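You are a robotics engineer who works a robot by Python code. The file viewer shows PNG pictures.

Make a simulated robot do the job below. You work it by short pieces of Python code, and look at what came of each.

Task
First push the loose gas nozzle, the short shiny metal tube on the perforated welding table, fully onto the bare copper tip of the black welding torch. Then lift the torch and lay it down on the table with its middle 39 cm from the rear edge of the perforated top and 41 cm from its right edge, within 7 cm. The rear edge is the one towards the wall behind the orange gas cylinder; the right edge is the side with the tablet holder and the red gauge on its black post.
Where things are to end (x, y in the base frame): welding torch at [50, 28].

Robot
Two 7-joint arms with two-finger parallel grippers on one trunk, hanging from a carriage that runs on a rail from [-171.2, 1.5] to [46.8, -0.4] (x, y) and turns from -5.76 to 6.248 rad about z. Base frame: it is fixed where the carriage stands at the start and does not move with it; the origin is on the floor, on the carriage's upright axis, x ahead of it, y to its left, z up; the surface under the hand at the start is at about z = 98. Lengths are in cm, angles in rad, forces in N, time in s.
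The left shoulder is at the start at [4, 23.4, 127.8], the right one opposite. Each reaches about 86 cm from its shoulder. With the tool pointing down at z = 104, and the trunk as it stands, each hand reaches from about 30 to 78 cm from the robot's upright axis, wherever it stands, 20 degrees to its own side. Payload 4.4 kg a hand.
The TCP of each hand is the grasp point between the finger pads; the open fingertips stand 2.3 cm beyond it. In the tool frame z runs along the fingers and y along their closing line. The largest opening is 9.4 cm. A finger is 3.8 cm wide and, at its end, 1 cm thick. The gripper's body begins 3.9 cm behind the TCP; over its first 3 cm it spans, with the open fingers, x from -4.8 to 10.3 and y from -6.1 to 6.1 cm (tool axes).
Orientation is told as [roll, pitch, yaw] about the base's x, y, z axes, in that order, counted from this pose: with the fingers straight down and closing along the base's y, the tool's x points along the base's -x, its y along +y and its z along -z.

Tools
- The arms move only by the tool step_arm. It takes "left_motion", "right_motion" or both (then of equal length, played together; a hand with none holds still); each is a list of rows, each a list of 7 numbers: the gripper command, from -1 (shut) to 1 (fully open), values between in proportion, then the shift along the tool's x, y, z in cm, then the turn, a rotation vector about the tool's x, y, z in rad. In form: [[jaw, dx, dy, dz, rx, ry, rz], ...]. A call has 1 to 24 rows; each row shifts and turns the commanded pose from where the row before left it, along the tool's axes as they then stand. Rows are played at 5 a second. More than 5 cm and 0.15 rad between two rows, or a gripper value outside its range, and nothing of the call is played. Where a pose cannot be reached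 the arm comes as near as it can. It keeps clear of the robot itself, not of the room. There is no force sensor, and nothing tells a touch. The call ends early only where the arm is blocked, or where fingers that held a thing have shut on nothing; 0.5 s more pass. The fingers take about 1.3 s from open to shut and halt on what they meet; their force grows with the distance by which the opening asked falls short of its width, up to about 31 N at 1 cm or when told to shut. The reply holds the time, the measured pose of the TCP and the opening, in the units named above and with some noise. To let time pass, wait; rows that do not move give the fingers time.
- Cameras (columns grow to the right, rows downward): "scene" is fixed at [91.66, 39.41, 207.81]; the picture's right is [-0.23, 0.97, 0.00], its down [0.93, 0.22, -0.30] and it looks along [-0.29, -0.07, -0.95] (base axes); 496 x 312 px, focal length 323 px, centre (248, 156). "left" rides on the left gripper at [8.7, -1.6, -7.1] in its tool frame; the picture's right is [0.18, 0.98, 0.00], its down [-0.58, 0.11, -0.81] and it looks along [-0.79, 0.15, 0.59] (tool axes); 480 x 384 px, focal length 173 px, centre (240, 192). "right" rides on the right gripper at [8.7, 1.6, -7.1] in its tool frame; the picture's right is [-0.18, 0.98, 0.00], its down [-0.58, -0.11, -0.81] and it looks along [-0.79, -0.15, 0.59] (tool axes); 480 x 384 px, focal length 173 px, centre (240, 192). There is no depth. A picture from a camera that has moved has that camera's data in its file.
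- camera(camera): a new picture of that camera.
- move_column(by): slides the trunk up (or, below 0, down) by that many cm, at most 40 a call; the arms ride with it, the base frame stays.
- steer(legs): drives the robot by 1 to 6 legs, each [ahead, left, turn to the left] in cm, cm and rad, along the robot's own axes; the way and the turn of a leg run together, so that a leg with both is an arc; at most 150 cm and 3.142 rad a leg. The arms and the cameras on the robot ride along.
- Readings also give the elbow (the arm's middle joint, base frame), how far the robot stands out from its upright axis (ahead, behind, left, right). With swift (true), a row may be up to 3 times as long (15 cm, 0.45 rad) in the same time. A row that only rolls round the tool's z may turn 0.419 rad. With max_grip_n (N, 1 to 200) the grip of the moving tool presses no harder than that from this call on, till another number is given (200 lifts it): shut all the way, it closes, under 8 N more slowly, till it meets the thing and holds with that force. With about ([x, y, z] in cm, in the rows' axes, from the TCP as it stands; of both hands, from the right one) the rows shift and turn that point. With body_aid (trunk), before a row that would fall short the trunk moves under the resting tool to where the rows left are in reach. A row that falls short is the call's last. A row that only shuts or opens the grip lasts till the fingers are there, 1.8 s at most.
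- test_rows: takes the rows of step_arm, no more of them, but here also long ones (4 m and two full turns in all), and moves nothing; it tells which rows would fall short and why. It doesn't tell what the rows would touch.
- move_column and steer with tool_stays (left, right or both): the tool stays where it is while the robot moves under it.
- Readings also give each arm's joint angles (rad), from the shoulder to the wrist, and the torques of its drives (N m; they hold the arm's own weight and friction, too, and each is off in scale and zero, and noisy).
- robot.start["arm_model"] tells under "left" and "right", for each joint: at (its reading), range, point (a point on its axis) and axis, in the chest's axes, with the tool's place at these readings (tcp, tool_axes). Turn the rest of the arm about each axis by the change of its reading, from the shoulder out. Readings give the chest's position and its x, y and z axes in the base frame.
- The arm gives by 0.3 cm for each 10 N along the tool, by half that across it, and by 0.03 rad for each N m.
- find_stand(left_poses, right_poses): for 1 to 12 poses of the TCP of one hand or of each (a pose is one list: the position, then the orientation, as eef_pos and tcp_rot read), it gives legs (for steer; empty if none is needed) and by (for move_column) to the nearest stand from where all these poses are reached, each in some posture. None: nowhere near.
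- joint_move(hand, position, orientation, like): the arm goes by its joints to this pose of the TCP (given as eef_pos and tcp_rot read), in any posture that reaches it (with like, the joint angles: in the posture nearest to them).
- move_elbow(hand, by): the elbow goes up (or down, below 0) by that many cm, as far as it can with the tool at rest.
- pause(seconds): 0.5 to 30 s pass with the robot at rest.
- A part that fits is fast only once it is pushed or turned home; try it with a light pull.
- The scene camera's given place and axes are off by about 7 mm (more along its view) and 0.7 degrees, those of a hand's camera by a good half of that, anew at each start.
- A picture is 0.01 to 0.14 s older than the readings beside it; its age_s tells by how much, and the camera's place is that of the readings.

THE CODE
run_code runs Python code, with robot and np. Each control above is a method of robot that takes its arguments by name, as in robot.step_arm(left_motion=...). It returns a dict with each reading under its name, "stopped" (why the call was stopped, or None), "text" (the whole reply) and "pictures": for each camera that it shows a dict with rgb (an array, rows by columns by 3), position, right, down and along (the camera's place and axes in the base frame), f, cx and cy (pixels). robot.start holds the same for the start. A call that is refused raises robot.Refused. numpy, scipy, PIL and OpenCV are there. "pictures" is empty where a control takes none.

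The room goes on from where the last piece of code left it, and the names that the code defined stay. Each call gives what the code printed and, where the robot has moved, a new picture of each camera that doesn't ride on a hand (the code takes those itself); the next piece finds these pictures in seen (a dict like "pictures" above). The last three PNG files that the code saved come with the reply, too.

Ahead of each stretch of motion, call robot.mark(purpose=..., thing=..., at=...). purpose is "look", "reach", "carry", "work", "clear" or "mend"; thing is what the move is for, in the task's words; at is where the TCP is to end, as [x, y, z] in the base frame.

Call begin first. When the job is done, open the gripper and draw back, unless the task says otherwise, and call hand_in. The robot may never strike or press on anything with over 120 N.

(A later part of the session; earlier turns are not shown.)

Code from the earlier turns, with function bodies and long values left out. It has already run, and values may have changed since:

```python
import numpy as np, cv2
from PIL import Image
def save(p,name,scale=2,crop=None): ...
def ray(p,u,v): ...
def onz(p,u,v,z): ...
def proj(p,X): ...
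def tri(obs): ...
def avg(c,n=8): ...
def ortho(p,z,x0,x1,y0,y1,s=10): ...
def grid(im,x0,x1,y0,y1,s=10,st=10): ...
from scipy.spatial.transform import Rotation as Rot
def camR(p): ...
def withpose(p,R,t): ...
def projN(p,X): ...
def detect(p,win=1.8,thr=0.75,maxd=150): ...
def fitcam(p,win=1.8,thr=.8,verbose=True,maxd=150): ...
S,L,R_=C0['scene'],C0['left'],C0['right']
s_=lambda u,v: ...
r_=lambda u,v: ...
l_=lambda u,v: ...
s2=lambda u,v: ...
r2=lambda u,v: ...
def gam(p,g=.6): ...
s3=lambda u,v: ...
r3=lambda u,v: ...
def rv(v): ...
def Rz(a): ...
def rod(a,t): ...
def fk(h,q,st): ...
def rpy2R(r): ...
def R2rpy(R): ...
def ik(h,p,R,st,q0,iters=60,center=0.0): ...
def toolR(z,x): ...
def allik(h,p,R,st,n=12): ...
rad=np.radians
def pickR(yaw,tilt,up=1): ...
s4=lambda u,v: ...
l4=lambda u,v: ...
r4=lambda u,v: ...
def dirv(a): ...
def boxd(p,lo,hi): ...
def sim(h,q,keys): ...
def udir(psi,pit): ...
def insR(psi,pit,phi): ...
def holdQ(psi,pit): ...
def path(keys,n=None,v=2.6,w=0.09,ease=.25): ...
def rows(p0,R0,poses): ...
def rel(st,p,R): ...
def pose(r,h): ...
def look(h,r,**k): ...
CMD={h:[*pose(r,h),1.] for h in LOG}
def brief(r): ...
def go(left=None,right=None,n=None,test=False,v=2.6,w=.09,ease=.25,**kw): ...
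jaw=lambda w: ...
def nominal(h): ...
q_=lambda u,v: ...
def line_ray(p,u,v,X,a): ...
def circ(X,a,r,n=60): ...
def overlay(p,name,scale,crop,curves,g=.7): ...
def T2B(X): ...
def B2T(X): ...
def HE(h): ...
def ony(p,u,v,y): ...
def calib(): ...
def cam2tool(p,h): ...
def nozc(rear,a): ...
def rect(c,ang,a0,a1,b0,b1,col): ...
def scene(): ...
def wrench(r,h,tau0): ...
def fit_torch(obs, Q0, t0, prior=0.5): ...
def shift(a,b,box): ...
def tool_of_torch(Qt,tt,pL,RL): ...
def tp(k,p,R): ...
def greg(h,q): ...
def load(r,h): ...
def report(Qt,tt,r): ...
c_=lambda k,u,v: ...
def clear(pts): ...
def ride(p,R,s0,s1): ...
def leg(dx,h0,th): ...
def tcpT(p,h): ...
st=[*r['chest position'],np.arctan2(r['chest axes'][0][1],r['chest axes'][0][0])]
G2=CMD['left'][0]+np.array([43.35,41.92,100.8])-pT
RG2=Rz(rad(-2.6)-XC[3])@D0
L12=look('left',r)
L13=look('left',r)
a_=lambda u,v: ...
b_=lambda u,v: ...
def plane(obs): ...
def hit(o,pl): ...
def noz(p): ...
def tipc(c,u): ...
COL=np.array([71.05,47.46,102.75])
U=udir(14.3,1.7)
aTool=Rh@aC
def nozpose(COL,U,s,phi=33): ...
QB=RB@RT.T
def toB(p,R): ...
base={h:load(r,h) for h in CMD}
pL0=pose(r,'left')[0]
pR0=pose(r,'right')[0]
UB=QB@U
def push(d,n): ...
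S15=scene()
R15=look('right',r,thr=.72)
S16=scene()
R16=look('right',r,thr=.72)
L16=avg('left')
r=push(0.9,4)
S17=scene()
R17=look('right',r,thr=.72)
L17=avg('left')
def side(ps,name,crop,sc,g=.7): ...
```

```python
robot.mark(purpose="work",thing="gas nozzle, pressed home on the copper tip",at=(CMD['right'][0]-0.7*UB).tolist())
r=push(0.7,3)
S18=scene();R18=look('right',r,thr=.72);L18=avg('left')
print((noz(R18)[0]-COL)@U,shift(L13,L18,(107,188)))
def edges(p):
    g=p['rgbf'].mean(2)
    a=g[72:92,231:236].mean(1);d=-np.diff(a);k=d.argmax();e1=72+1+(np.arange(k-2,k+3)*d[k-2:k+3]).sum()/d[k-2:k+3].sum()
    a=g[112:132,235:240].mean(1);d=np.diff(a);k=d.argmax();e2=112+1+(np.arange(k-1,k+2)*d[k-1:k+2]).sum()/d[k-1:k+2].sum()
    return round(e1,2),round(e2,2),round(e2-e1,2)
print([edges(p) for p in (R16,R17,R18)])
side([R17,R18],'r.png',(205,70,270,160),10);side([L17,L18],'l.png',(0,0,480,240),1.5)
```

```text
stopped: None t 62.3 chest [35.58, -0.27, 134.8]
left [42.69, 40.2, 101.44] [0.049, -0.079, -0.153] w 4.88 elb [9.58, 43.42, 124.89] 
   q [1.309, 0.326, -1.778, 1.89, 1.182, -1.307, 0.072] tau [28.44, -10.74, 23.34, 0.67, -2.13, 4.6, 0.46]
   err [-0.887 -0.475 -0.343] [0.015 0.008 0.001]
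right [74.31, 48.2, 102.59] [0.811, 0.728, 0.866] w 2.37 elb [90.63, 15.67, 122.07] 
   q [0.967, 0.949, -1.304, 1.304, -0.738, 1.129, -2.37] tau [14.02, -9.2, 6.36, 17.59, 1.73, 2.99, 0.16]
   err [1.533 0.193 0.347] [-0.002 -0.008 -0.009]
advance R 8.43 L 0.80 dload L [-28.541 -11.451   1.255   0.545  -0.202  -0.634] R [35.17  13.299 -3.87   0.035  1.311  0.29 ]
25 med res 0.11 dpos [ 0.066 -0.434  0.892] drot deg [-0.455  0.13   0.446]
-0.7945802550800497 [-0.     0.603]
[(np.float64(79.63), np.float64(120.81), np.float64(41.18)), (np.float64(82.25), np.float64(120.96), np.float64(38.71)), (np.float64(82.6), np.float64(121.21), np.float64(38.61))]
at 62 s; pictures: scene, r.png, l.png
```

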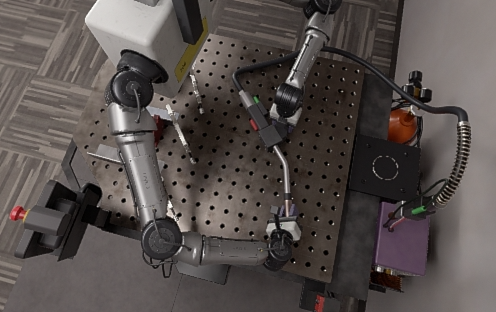

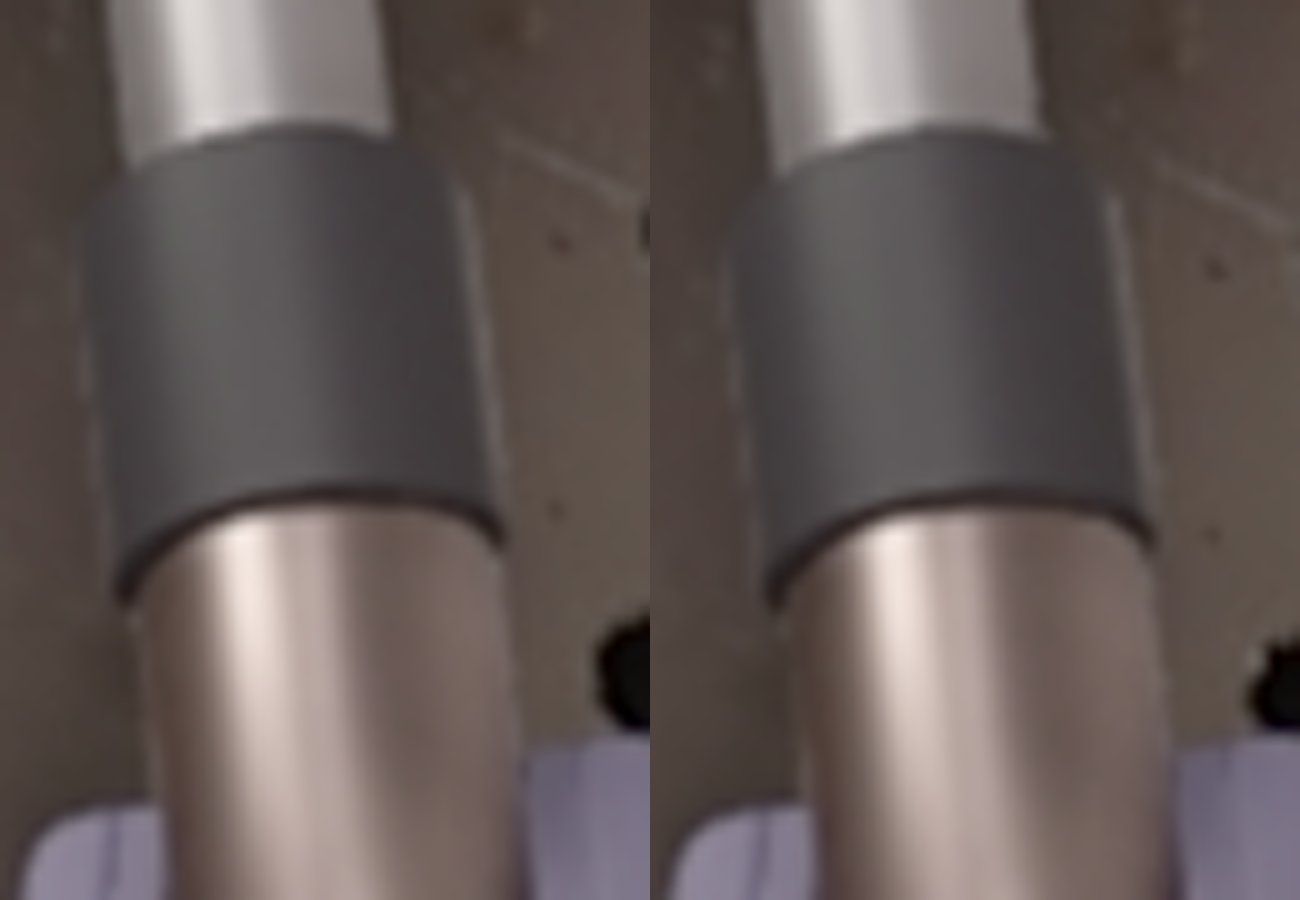

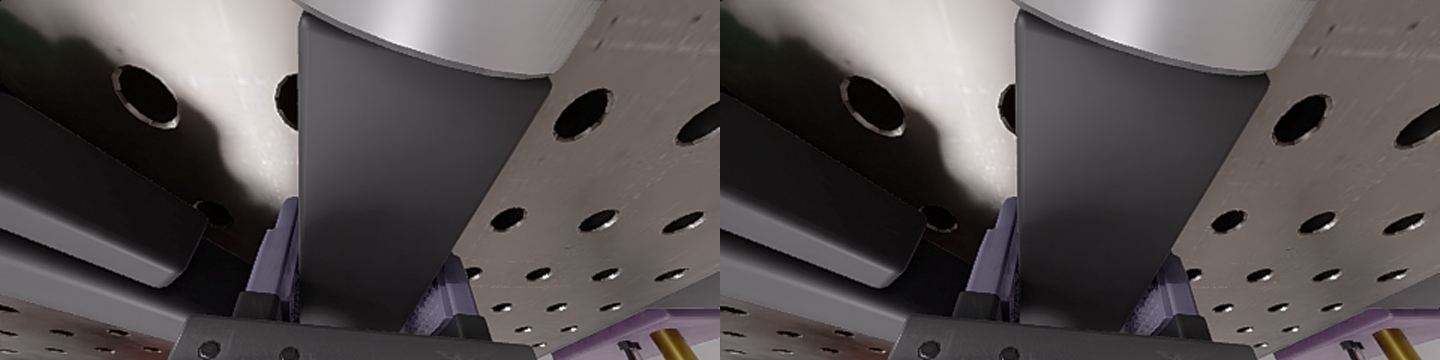

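```python
robot.mark(purpose="work",thing="gas nozzle, light pull to check the fit",at=(CMD['right'][0]+2.7*UB).tolist())
r=push(-2.7,7)
S19=scene();R19=look('right',r,thr=.72)
print([edges(p) for p in (R16,R17,R18,R19)])
side([R18,R19],'r.png',(205,70,270,160),10)
```

```text
stopped: None t 64.2 chest [35.54, -0.24, 134.79]
left [43.5, 40.6, 101.7] [0.05, -0.083, -0.147] w 4.88 elb [10.26, 43.39, 125.14] 
   q [1.311, 0.305, -1.77, 1.862, 1.194, -1.307, 0.068] tau [23.82, -2.72, 15.0, 5.17, 0.48, 0.31, 0.28]
   err [-0.077 -0.075 -0.083] [0.015 0.004 0.008]
right [75.17, 48.8, 102.3] [0.825, 0.735, 0.886] w 2.34 elb [90.86, 16.28, 121.64] 
   q [0.963, 0.929, -1.29, 1.241, -0.724, 1.18, -2.405] tau [19.55, 12.54, 9.18, 0.46, -0.03, -0.24, 0.12]
   err [-0.229  0.152 -0.027] [-0.     0.005  0.001]
advance R 7.46 L -0.09 dload L [ 3.905  3.795 -1.034 -0.185  0.198 -0.497] R [-7.514 -0.248  1.649 -0.163 -0.476  0.147]
22 med res 0.09 dpos [-0.036 -0.467  0.924] drot deg [-0.379  0.076  0.507]
[(np.float64(79.63), np.float64(120.81), np.float64(41.18)), (np.float64(82.25), np.float64(120.96), np.float64(38.71)), (np.float64(82.6), np.float64(121.21), np.float64(38.61)), (np.float64(82.57), np.float64(121.26), np.float64(38.69))]
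at 64 s; pictures: scene, r.png
```

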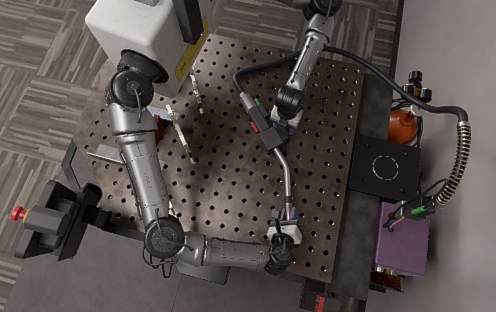

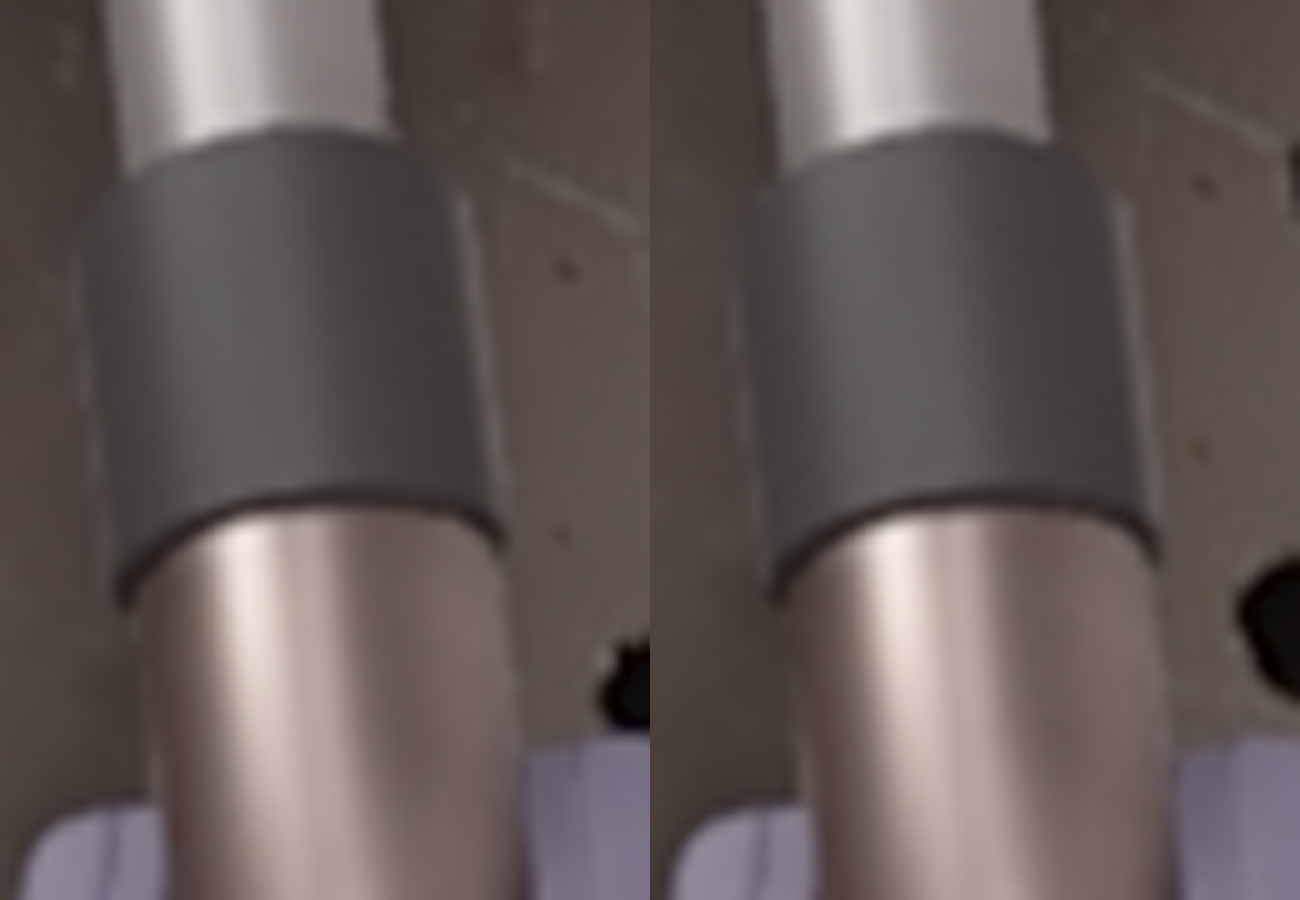

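```python
p0,R0,_=CMD['right']
p1=p0-6.5*R0[:,2];p2=np.array([84.5,48.5,120.])
ps=[(p0,R0,jaw(4.3))]+path([(p0,R0,jaw(4.3)),(p1,R0,jaw(5)),(p2,R0,1)],12,ease=.35)
sim('right',r['right_joint angles'],[('s',*pose(r,'right'),st),('a',p1,R0,st),('b',p2,R0,st)])
robot.mark(purpose="clear",thing="gas nozzle",at=p2.tolist())
r=robot.step_arm(right_motion=rows(p0,R0,ps));CMD['right']=[p2,R0,1];brief(r);print(load(r,'left'))
S20=scene();R20=look('right',r,thr=.75);L20=look('left',r)
print(shift(L13,L20,(107,188)))
save(gam(R20,.7),'r.png',4,(100,0,380,230));save(gam(S20,.8),'s.png',5,(200,60,360,290));side([L12,L20],'l.png',(0,0,480,240),1.5)
```

```text
right a q [ 1.01  1.   -1.27  1.18 -0.7   1.31 -2.43] err 0.000 marg 0.57 elb [ 92.  15. 123.] wr [ 95.  46. 114.] clr [14.6 12.8 12.5]
right b q [ 1.23  1.08 -1.23  1.22 -0.7   1.49 -2.22] err 0.000 marg 0.52 elb [ 94.  14. 129.] wr [ 98.  47. 128.] clr [13.8 12.7 15. ]
stopped: None t 67.9 chest [35.55, -0.25, 134.77]
left [43.39, 40.34, 101.64] [0.048, -0.081, -0.146] w 4.88 elb [10.2, 43.39, 124.82] 
   q [1.311, 0.307, -1.772, 1.866, 1.192, -1.309, 0.072] tau [24.67, -3.85, 16.44, 4.57, 0.11, 1.02, 0.19]
   err [-0.187 -0.335 -0.143] [0.013 0.006 0.008]
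right [84.47, 48.5, 120.03] [0.816, 0.728, 0.879] w 9.28 elb [93.43, 14.29, 129.34] 
   q [1.255, 1.08, -1.255, 1.213, -0.688, 1.485, -2.227] tau [19.18, 6.42, 9.05, 1.56, 0.27, -0.07, 0.14]
   err [-0.03  0.    0.03] [ 0.001 -0.005  0.   ]
[ -0.482  -2.005 -17.35    0.784   0.575   0.259]
64 med res 0.14 dpos [ 0.102 -0.411  0.755] drot deg [-0.229  0.258  0.469]
19 med res 0.13 dpos [ 0.176 -0.118  0.045] drot deg [-0.365 -0.115  0.418]
[-0.009  0.743]
at 68 s; pictures: scene, r.png, s.png, l.png
```

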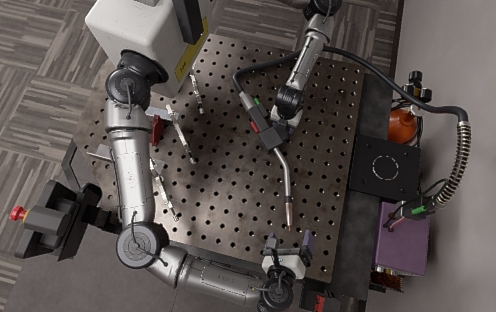

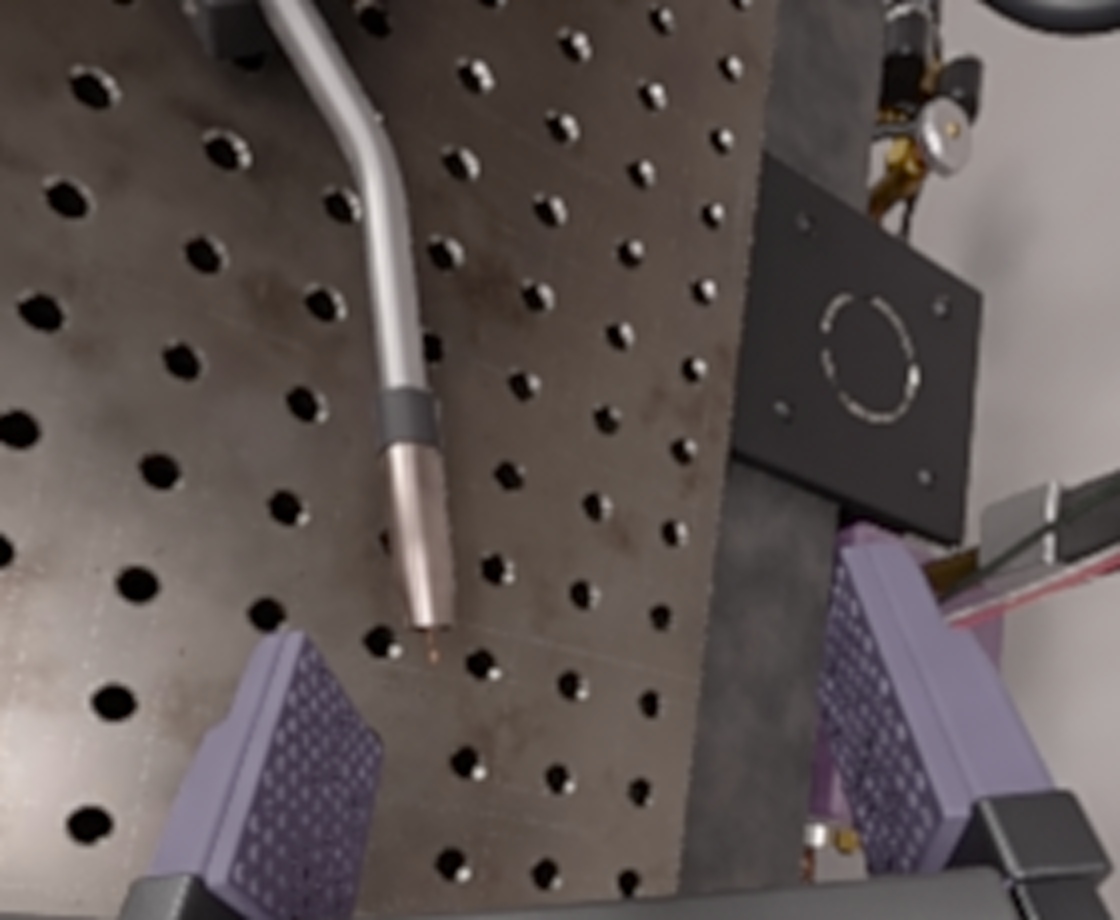

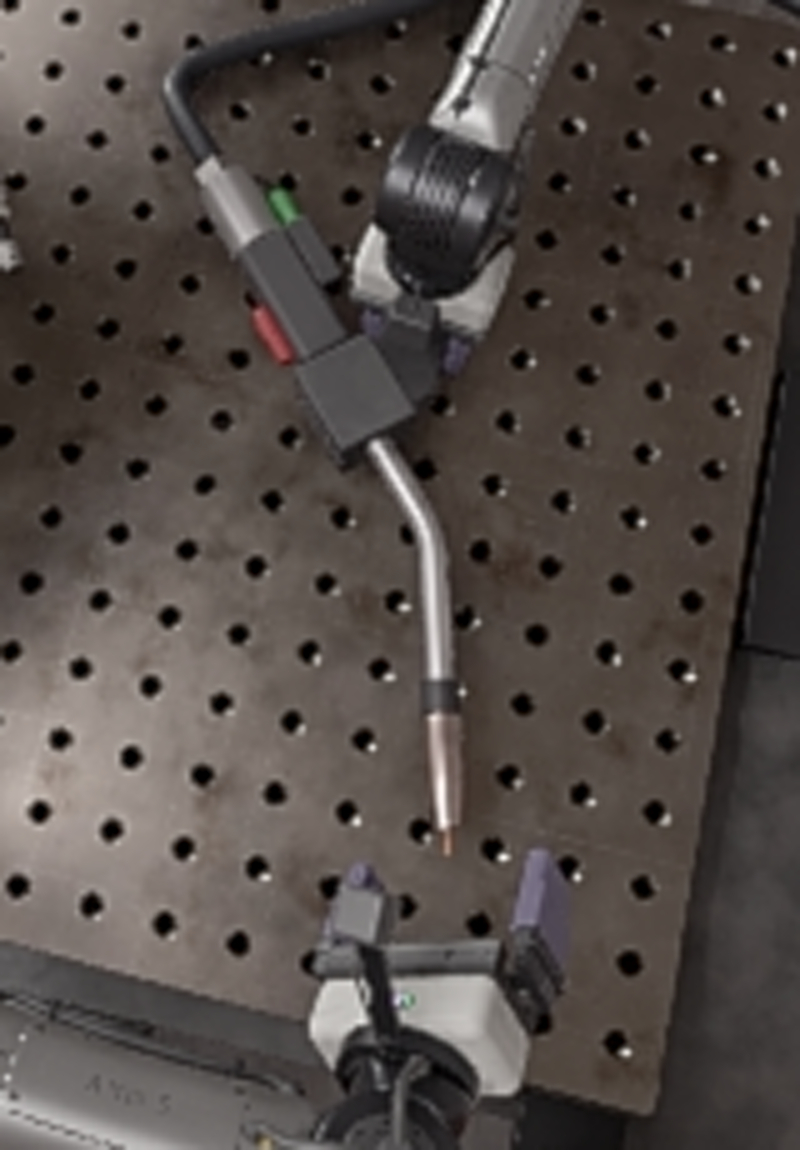

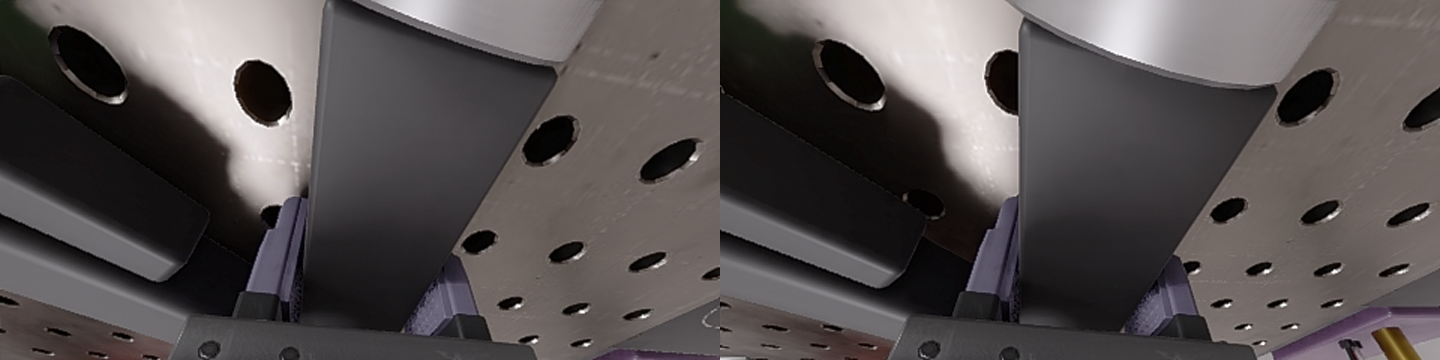

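```python
bc=onz(S20,200+355/5,60+393/5,104.3);pT,RT=tcpT(L20,'left');print(bc,pT)
off=Rz(rad(7.5-14.3))@(bc-pT)
Gf=T2B([50.4-off[0],27.7-off[1],100.85]);Gf[2]=G2[2];Rf=Rz(rad(7.5-18.5-1))@RG2@rv([0,rad(-3),0]);print(Gf,R2rpy(Rf))
p0,R0,_=CMD['left'];dR=Rot.from_matrix(Rf@R0.T).as_rotvec()
ks=[]
for t in np.linspace(0,1,9)[1:]:
    s=(1-np.cos(np.pi*t))/2
    ks.append((p0*(1-s)+Gf*s+np.array([-.5,0,7.5])*np.sin(np.pi*t),rv(dR*s)@R0,-1))
robot.mark(purpose="carry",thing="welding torch",at=Gf.tolist())
r=go(left=ks,n=17,ease=.3)
print(load(r,'left'))
S21=scene();R21=look('right',r,thr=.75);L21=look('left',r)
save(gam(R21,.7),'r.png',3,(0,0,380,230));save(gam(S21,.8),'s.png',5,(170,40,330,250));side([L12,L21],'l.png',(0,0,480,240),1.5)
```

```text
[ 50.992  36.97  104.3  ] [ 43.64   40.53  101.764]
[ 43.244  32.211 100.683] [ 0.    -0.052 -0.265]
stopped: None t 71.5 chest [35.47, -0.24, 134.82]
left [43.03, 32.37, 100.92] [0.008, -0.056, -0.283] w 4.88 elb [11.88, 43.11, 123.63] 
   q [1.281, 0.262, -1.831, 2.037, 1.15, -1.354, 0.152] tau [16.7, -4.86, 12.07, 5.77, 0.83, 0.91, 0.89]
   err [-0.214  0.159  0.237] [ 0.007 -0.006 -0.017]
right [84.38, 48.49, 119.98] [0.818, 0.725, 0.878] w 9.28 elb [93.43, 14.29, 129.34] 
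   q [1.253, 1.08, -1.255, 1.211, -0.688, 1.485, -2.231] tau [18.35, 5.4, 8.9, 1.33, 0.24, -0.02, 0.06]
   err [-0.12 -0.01 -0.02] [ 0.004 -0.005 -0.002]
[-1.392  3.959 -8.486  0.39   0.171 -0.51 ]
63 med res 0.12 dpos [ 0.125 -0.284  0.674] drot deg [-0.277  0.409  0.417]
19 med res 0.17 dpos [ 0.18  -0.299  0.304] drot deg [-0.27   0.367  0.584]
at 72 s; pictures: scene, r.png, s.png, l.png
```

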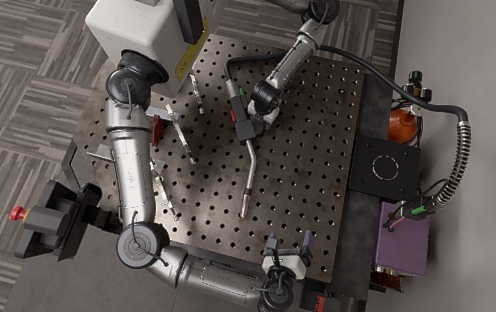

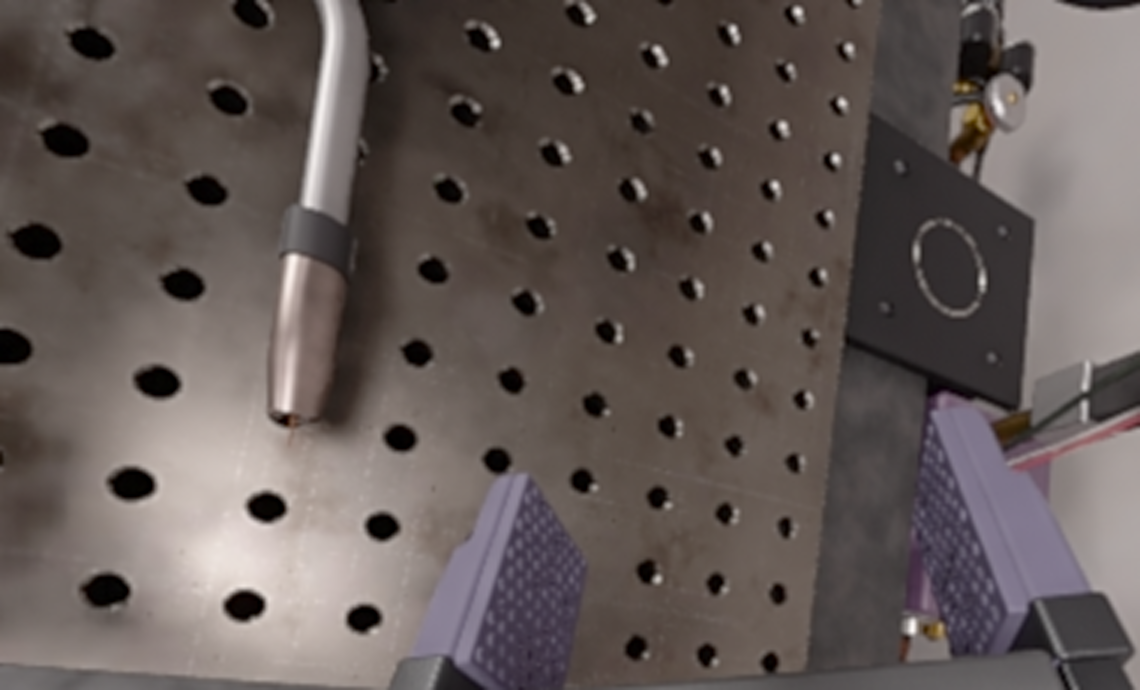

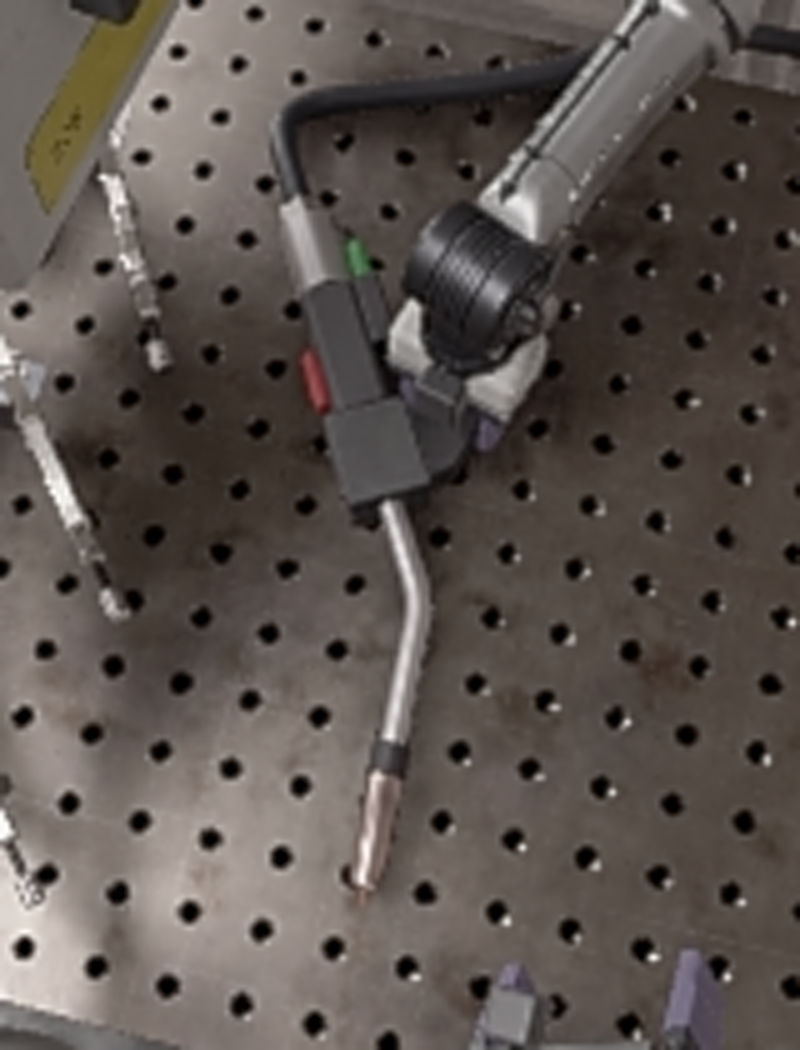

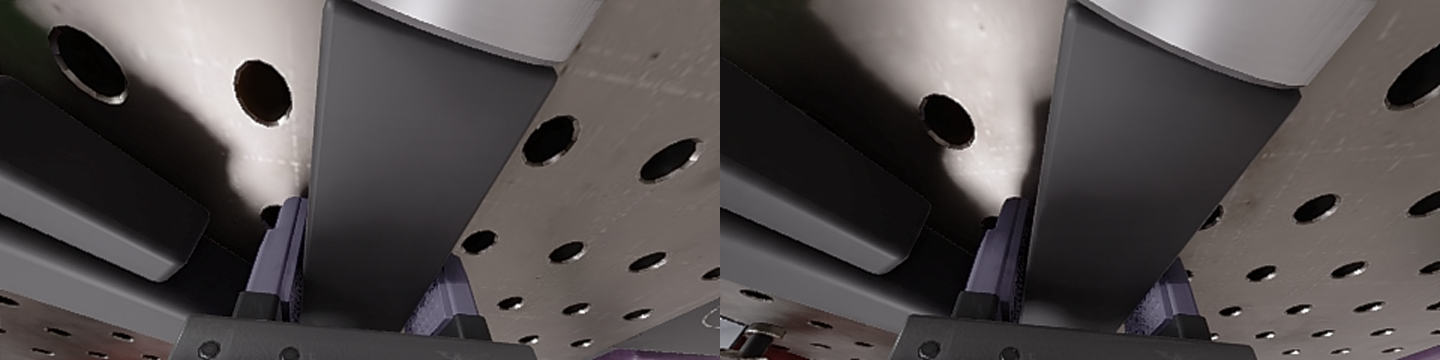

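```python
bc=onz(S21,170+378/5,40+452/5,103.2);print('block centre',bc,T2B(bc))
print(tri([(S21,170+388/5,40+772/5),(R21,314/3,268/3)]))
if np.linalg.norm(T2B(bc)[:2]-[50,28])<2:
    p0,R0,_=CMD['left'];p2=p0+[-1,1,17]
    ps=[(p0,R0,jaw(6.6))]+path([(p0,R0,jaw(6.6)),(p0+[0,0,7],R0,jaw(6.6)),(p2,R0,1)],10,ease=.35)
    robot.mark(purpose="clear",thing="welding torch",at=p2.tolist())
    r=robot.step_arm(left_motion=rows(p0,R0,ps));CMD['left']=[p2,R0,1];brief(r);print(load(r,'left'))
    S22=scene();R22=look('right',r,thr=.75);L22=look('left',r)
    save(gam(R22,.7),'r.png',4,(0,0,260,200));save(gam(L22,.7),'l.png',2)
    Image.fromarray(grid(ortho(gam(S22,.8),101.5,5,100,-10,80,10),5,100,-10,80,10)).save('o.png')
```

```text
block centre [ 49.731  27.636 103.2  ] [ 49.408  27.678 102.967]
(array([ 71.14,  33.63, 100.43]), [array([-0.3,  0.2]), array([ 0.9, -0.4])])
stopped: None t 74.6 chest [35.63, -0.29, 134.79]
left [42.17, 33.1, 117.66] [-0.004, -0.049, -0.265] w 9.32 elb [10.77, 44.88, 133.53] 
   q [1.539, 0.304, -1.571, 2.169, 1.534, -1.529, 0.188] tau [17.86, -2.52, 9.94, 0.67, 0.05, -0.03, 0.4]
   err [-0.074 -0.111 -0.023] [-0.003  0.004 -0.   ]
right [84.43, 48.45, 119.99] [0.816, 0.728, 0.878] w 9.28 elb [93.43, 14.29, 129.34] 
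   q [1.255, 1.08, -1.253, 1.211, -0.688, 1.487, -2.229] tau [19.16, 5.68, 8.93, 1.56, 0.24, 0.04, 0.1]
   err [-0.07 -0.05 -0.01] [ 0.001 -0.005 -0.001]
[-2.086  0.683 -2.057 -0.128 -0.438 -0.039]
63 med res 0.11 dpos [ 0.11  -0.269  0.686] drot deg [-0.292  0.391  0.429]
82 med res 0.11 dpos [ 0.246 -0.217  0.205] drot deg [-0.276  0.051  0.406]
at 75 s; pictures: scene, r.png, l.png, o.png
```

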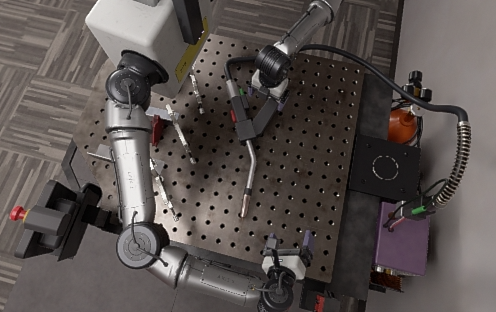

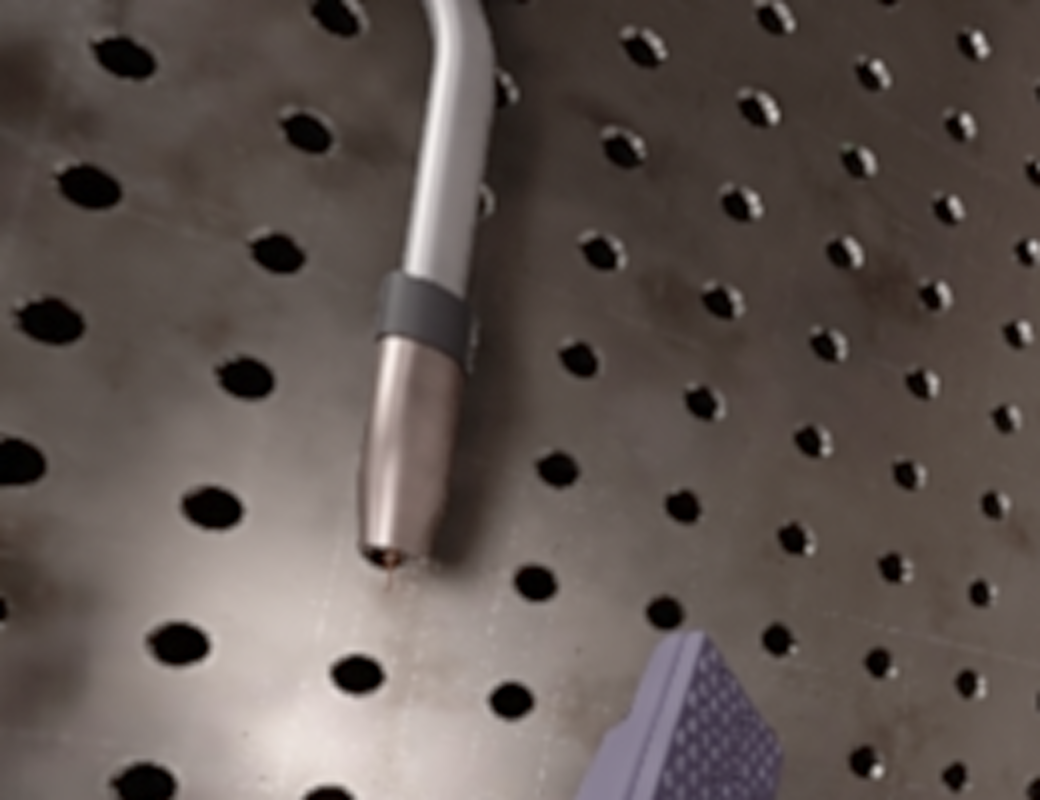

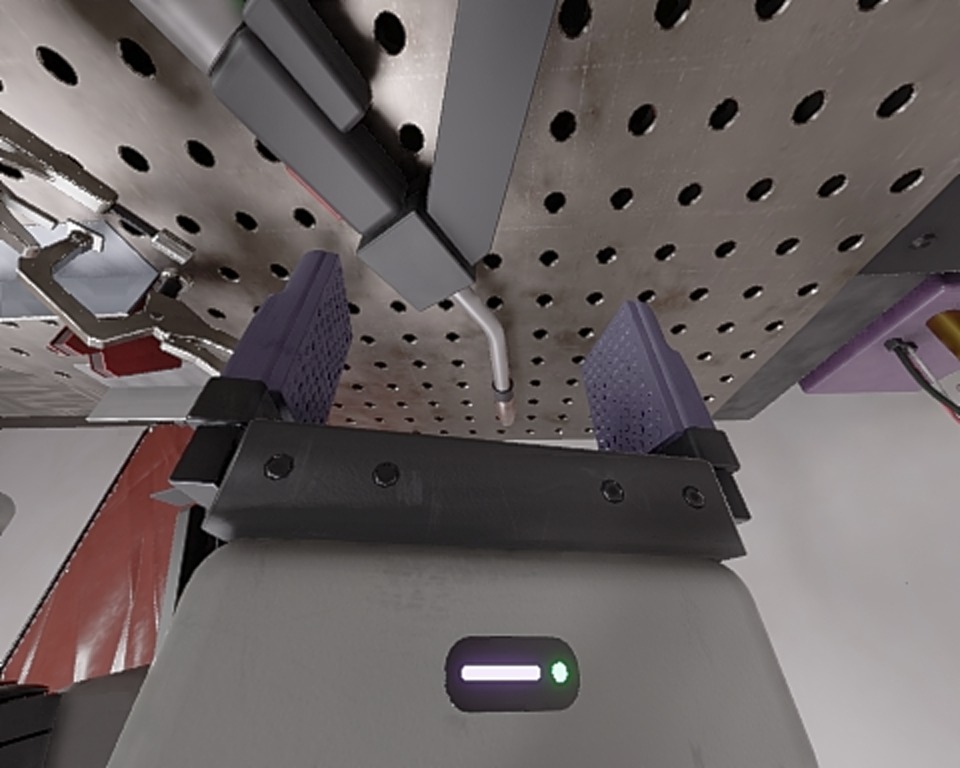

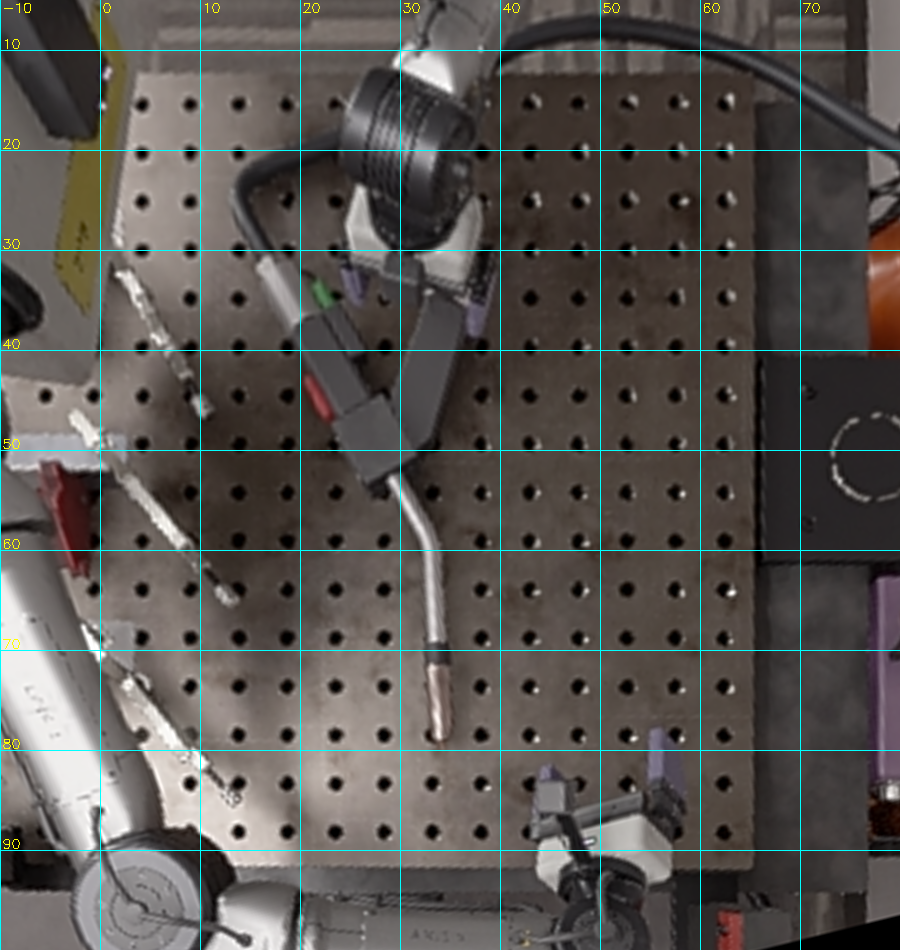

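```python
S23=scene()
cs=[onz(L22,u/2,v/2,103.15) for u,v in [(414,212),(476,281),(420,311),(359,251)]];bc=np.mean(cs,0)
xe=onz(S,700/3,768/3,98)[0];e=onz(S,285+545/12,255+337/12,98)
print('block centre base',T2B(bc),'table corner',e,'to rear %.1f to right %.1f'%(e[1]-bc[1],e[0]-bc[0]))
print('torch drift',shift(S21,S23,(245,130)),shift(S22,S23,(245,130)),shift(S22,S23,(247,193)))
for n,uv in dict(clamp1=(201,110),clamp2=(192,160),clamp3=(176,218),magnet=(156,132),tablet=(55,185),estop=(17,213),regulator=(415,85),gauge=(319,302)).items(): print(n,shift(S,S23,uv))
side([S,S23],'s.png',(0,0,496,312),1.5,.8)
```

```text
block centre base [ 49.089  27.71  102.917] table corner [91.819 66.059 98.   ] to rear 38.4 to right 42.4
torch drift [ 0.695 -0.23 ] [ 0.003 -0.001] [0.002 0.001]
clamp1 [-0.262 -0.165]
clamp2 [0.228 0.695]
clamp3 [ 0.106 -0.096]
magnet [-0.293  0.036]
tablet [0.008 0.007]
estop [ 0.003 -0.009]
regulator [-0.016  0.006]
gauge [0.819 0.793]
at 75 s; pictures: s.png
```

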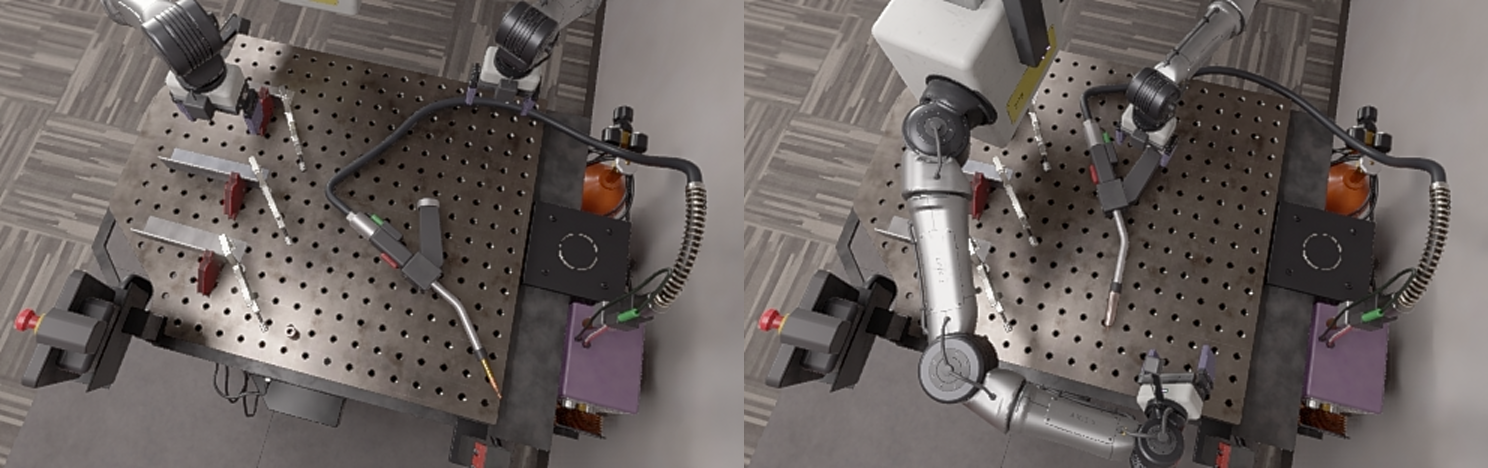

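Request:
hand_in()

```text
Handed in.
```

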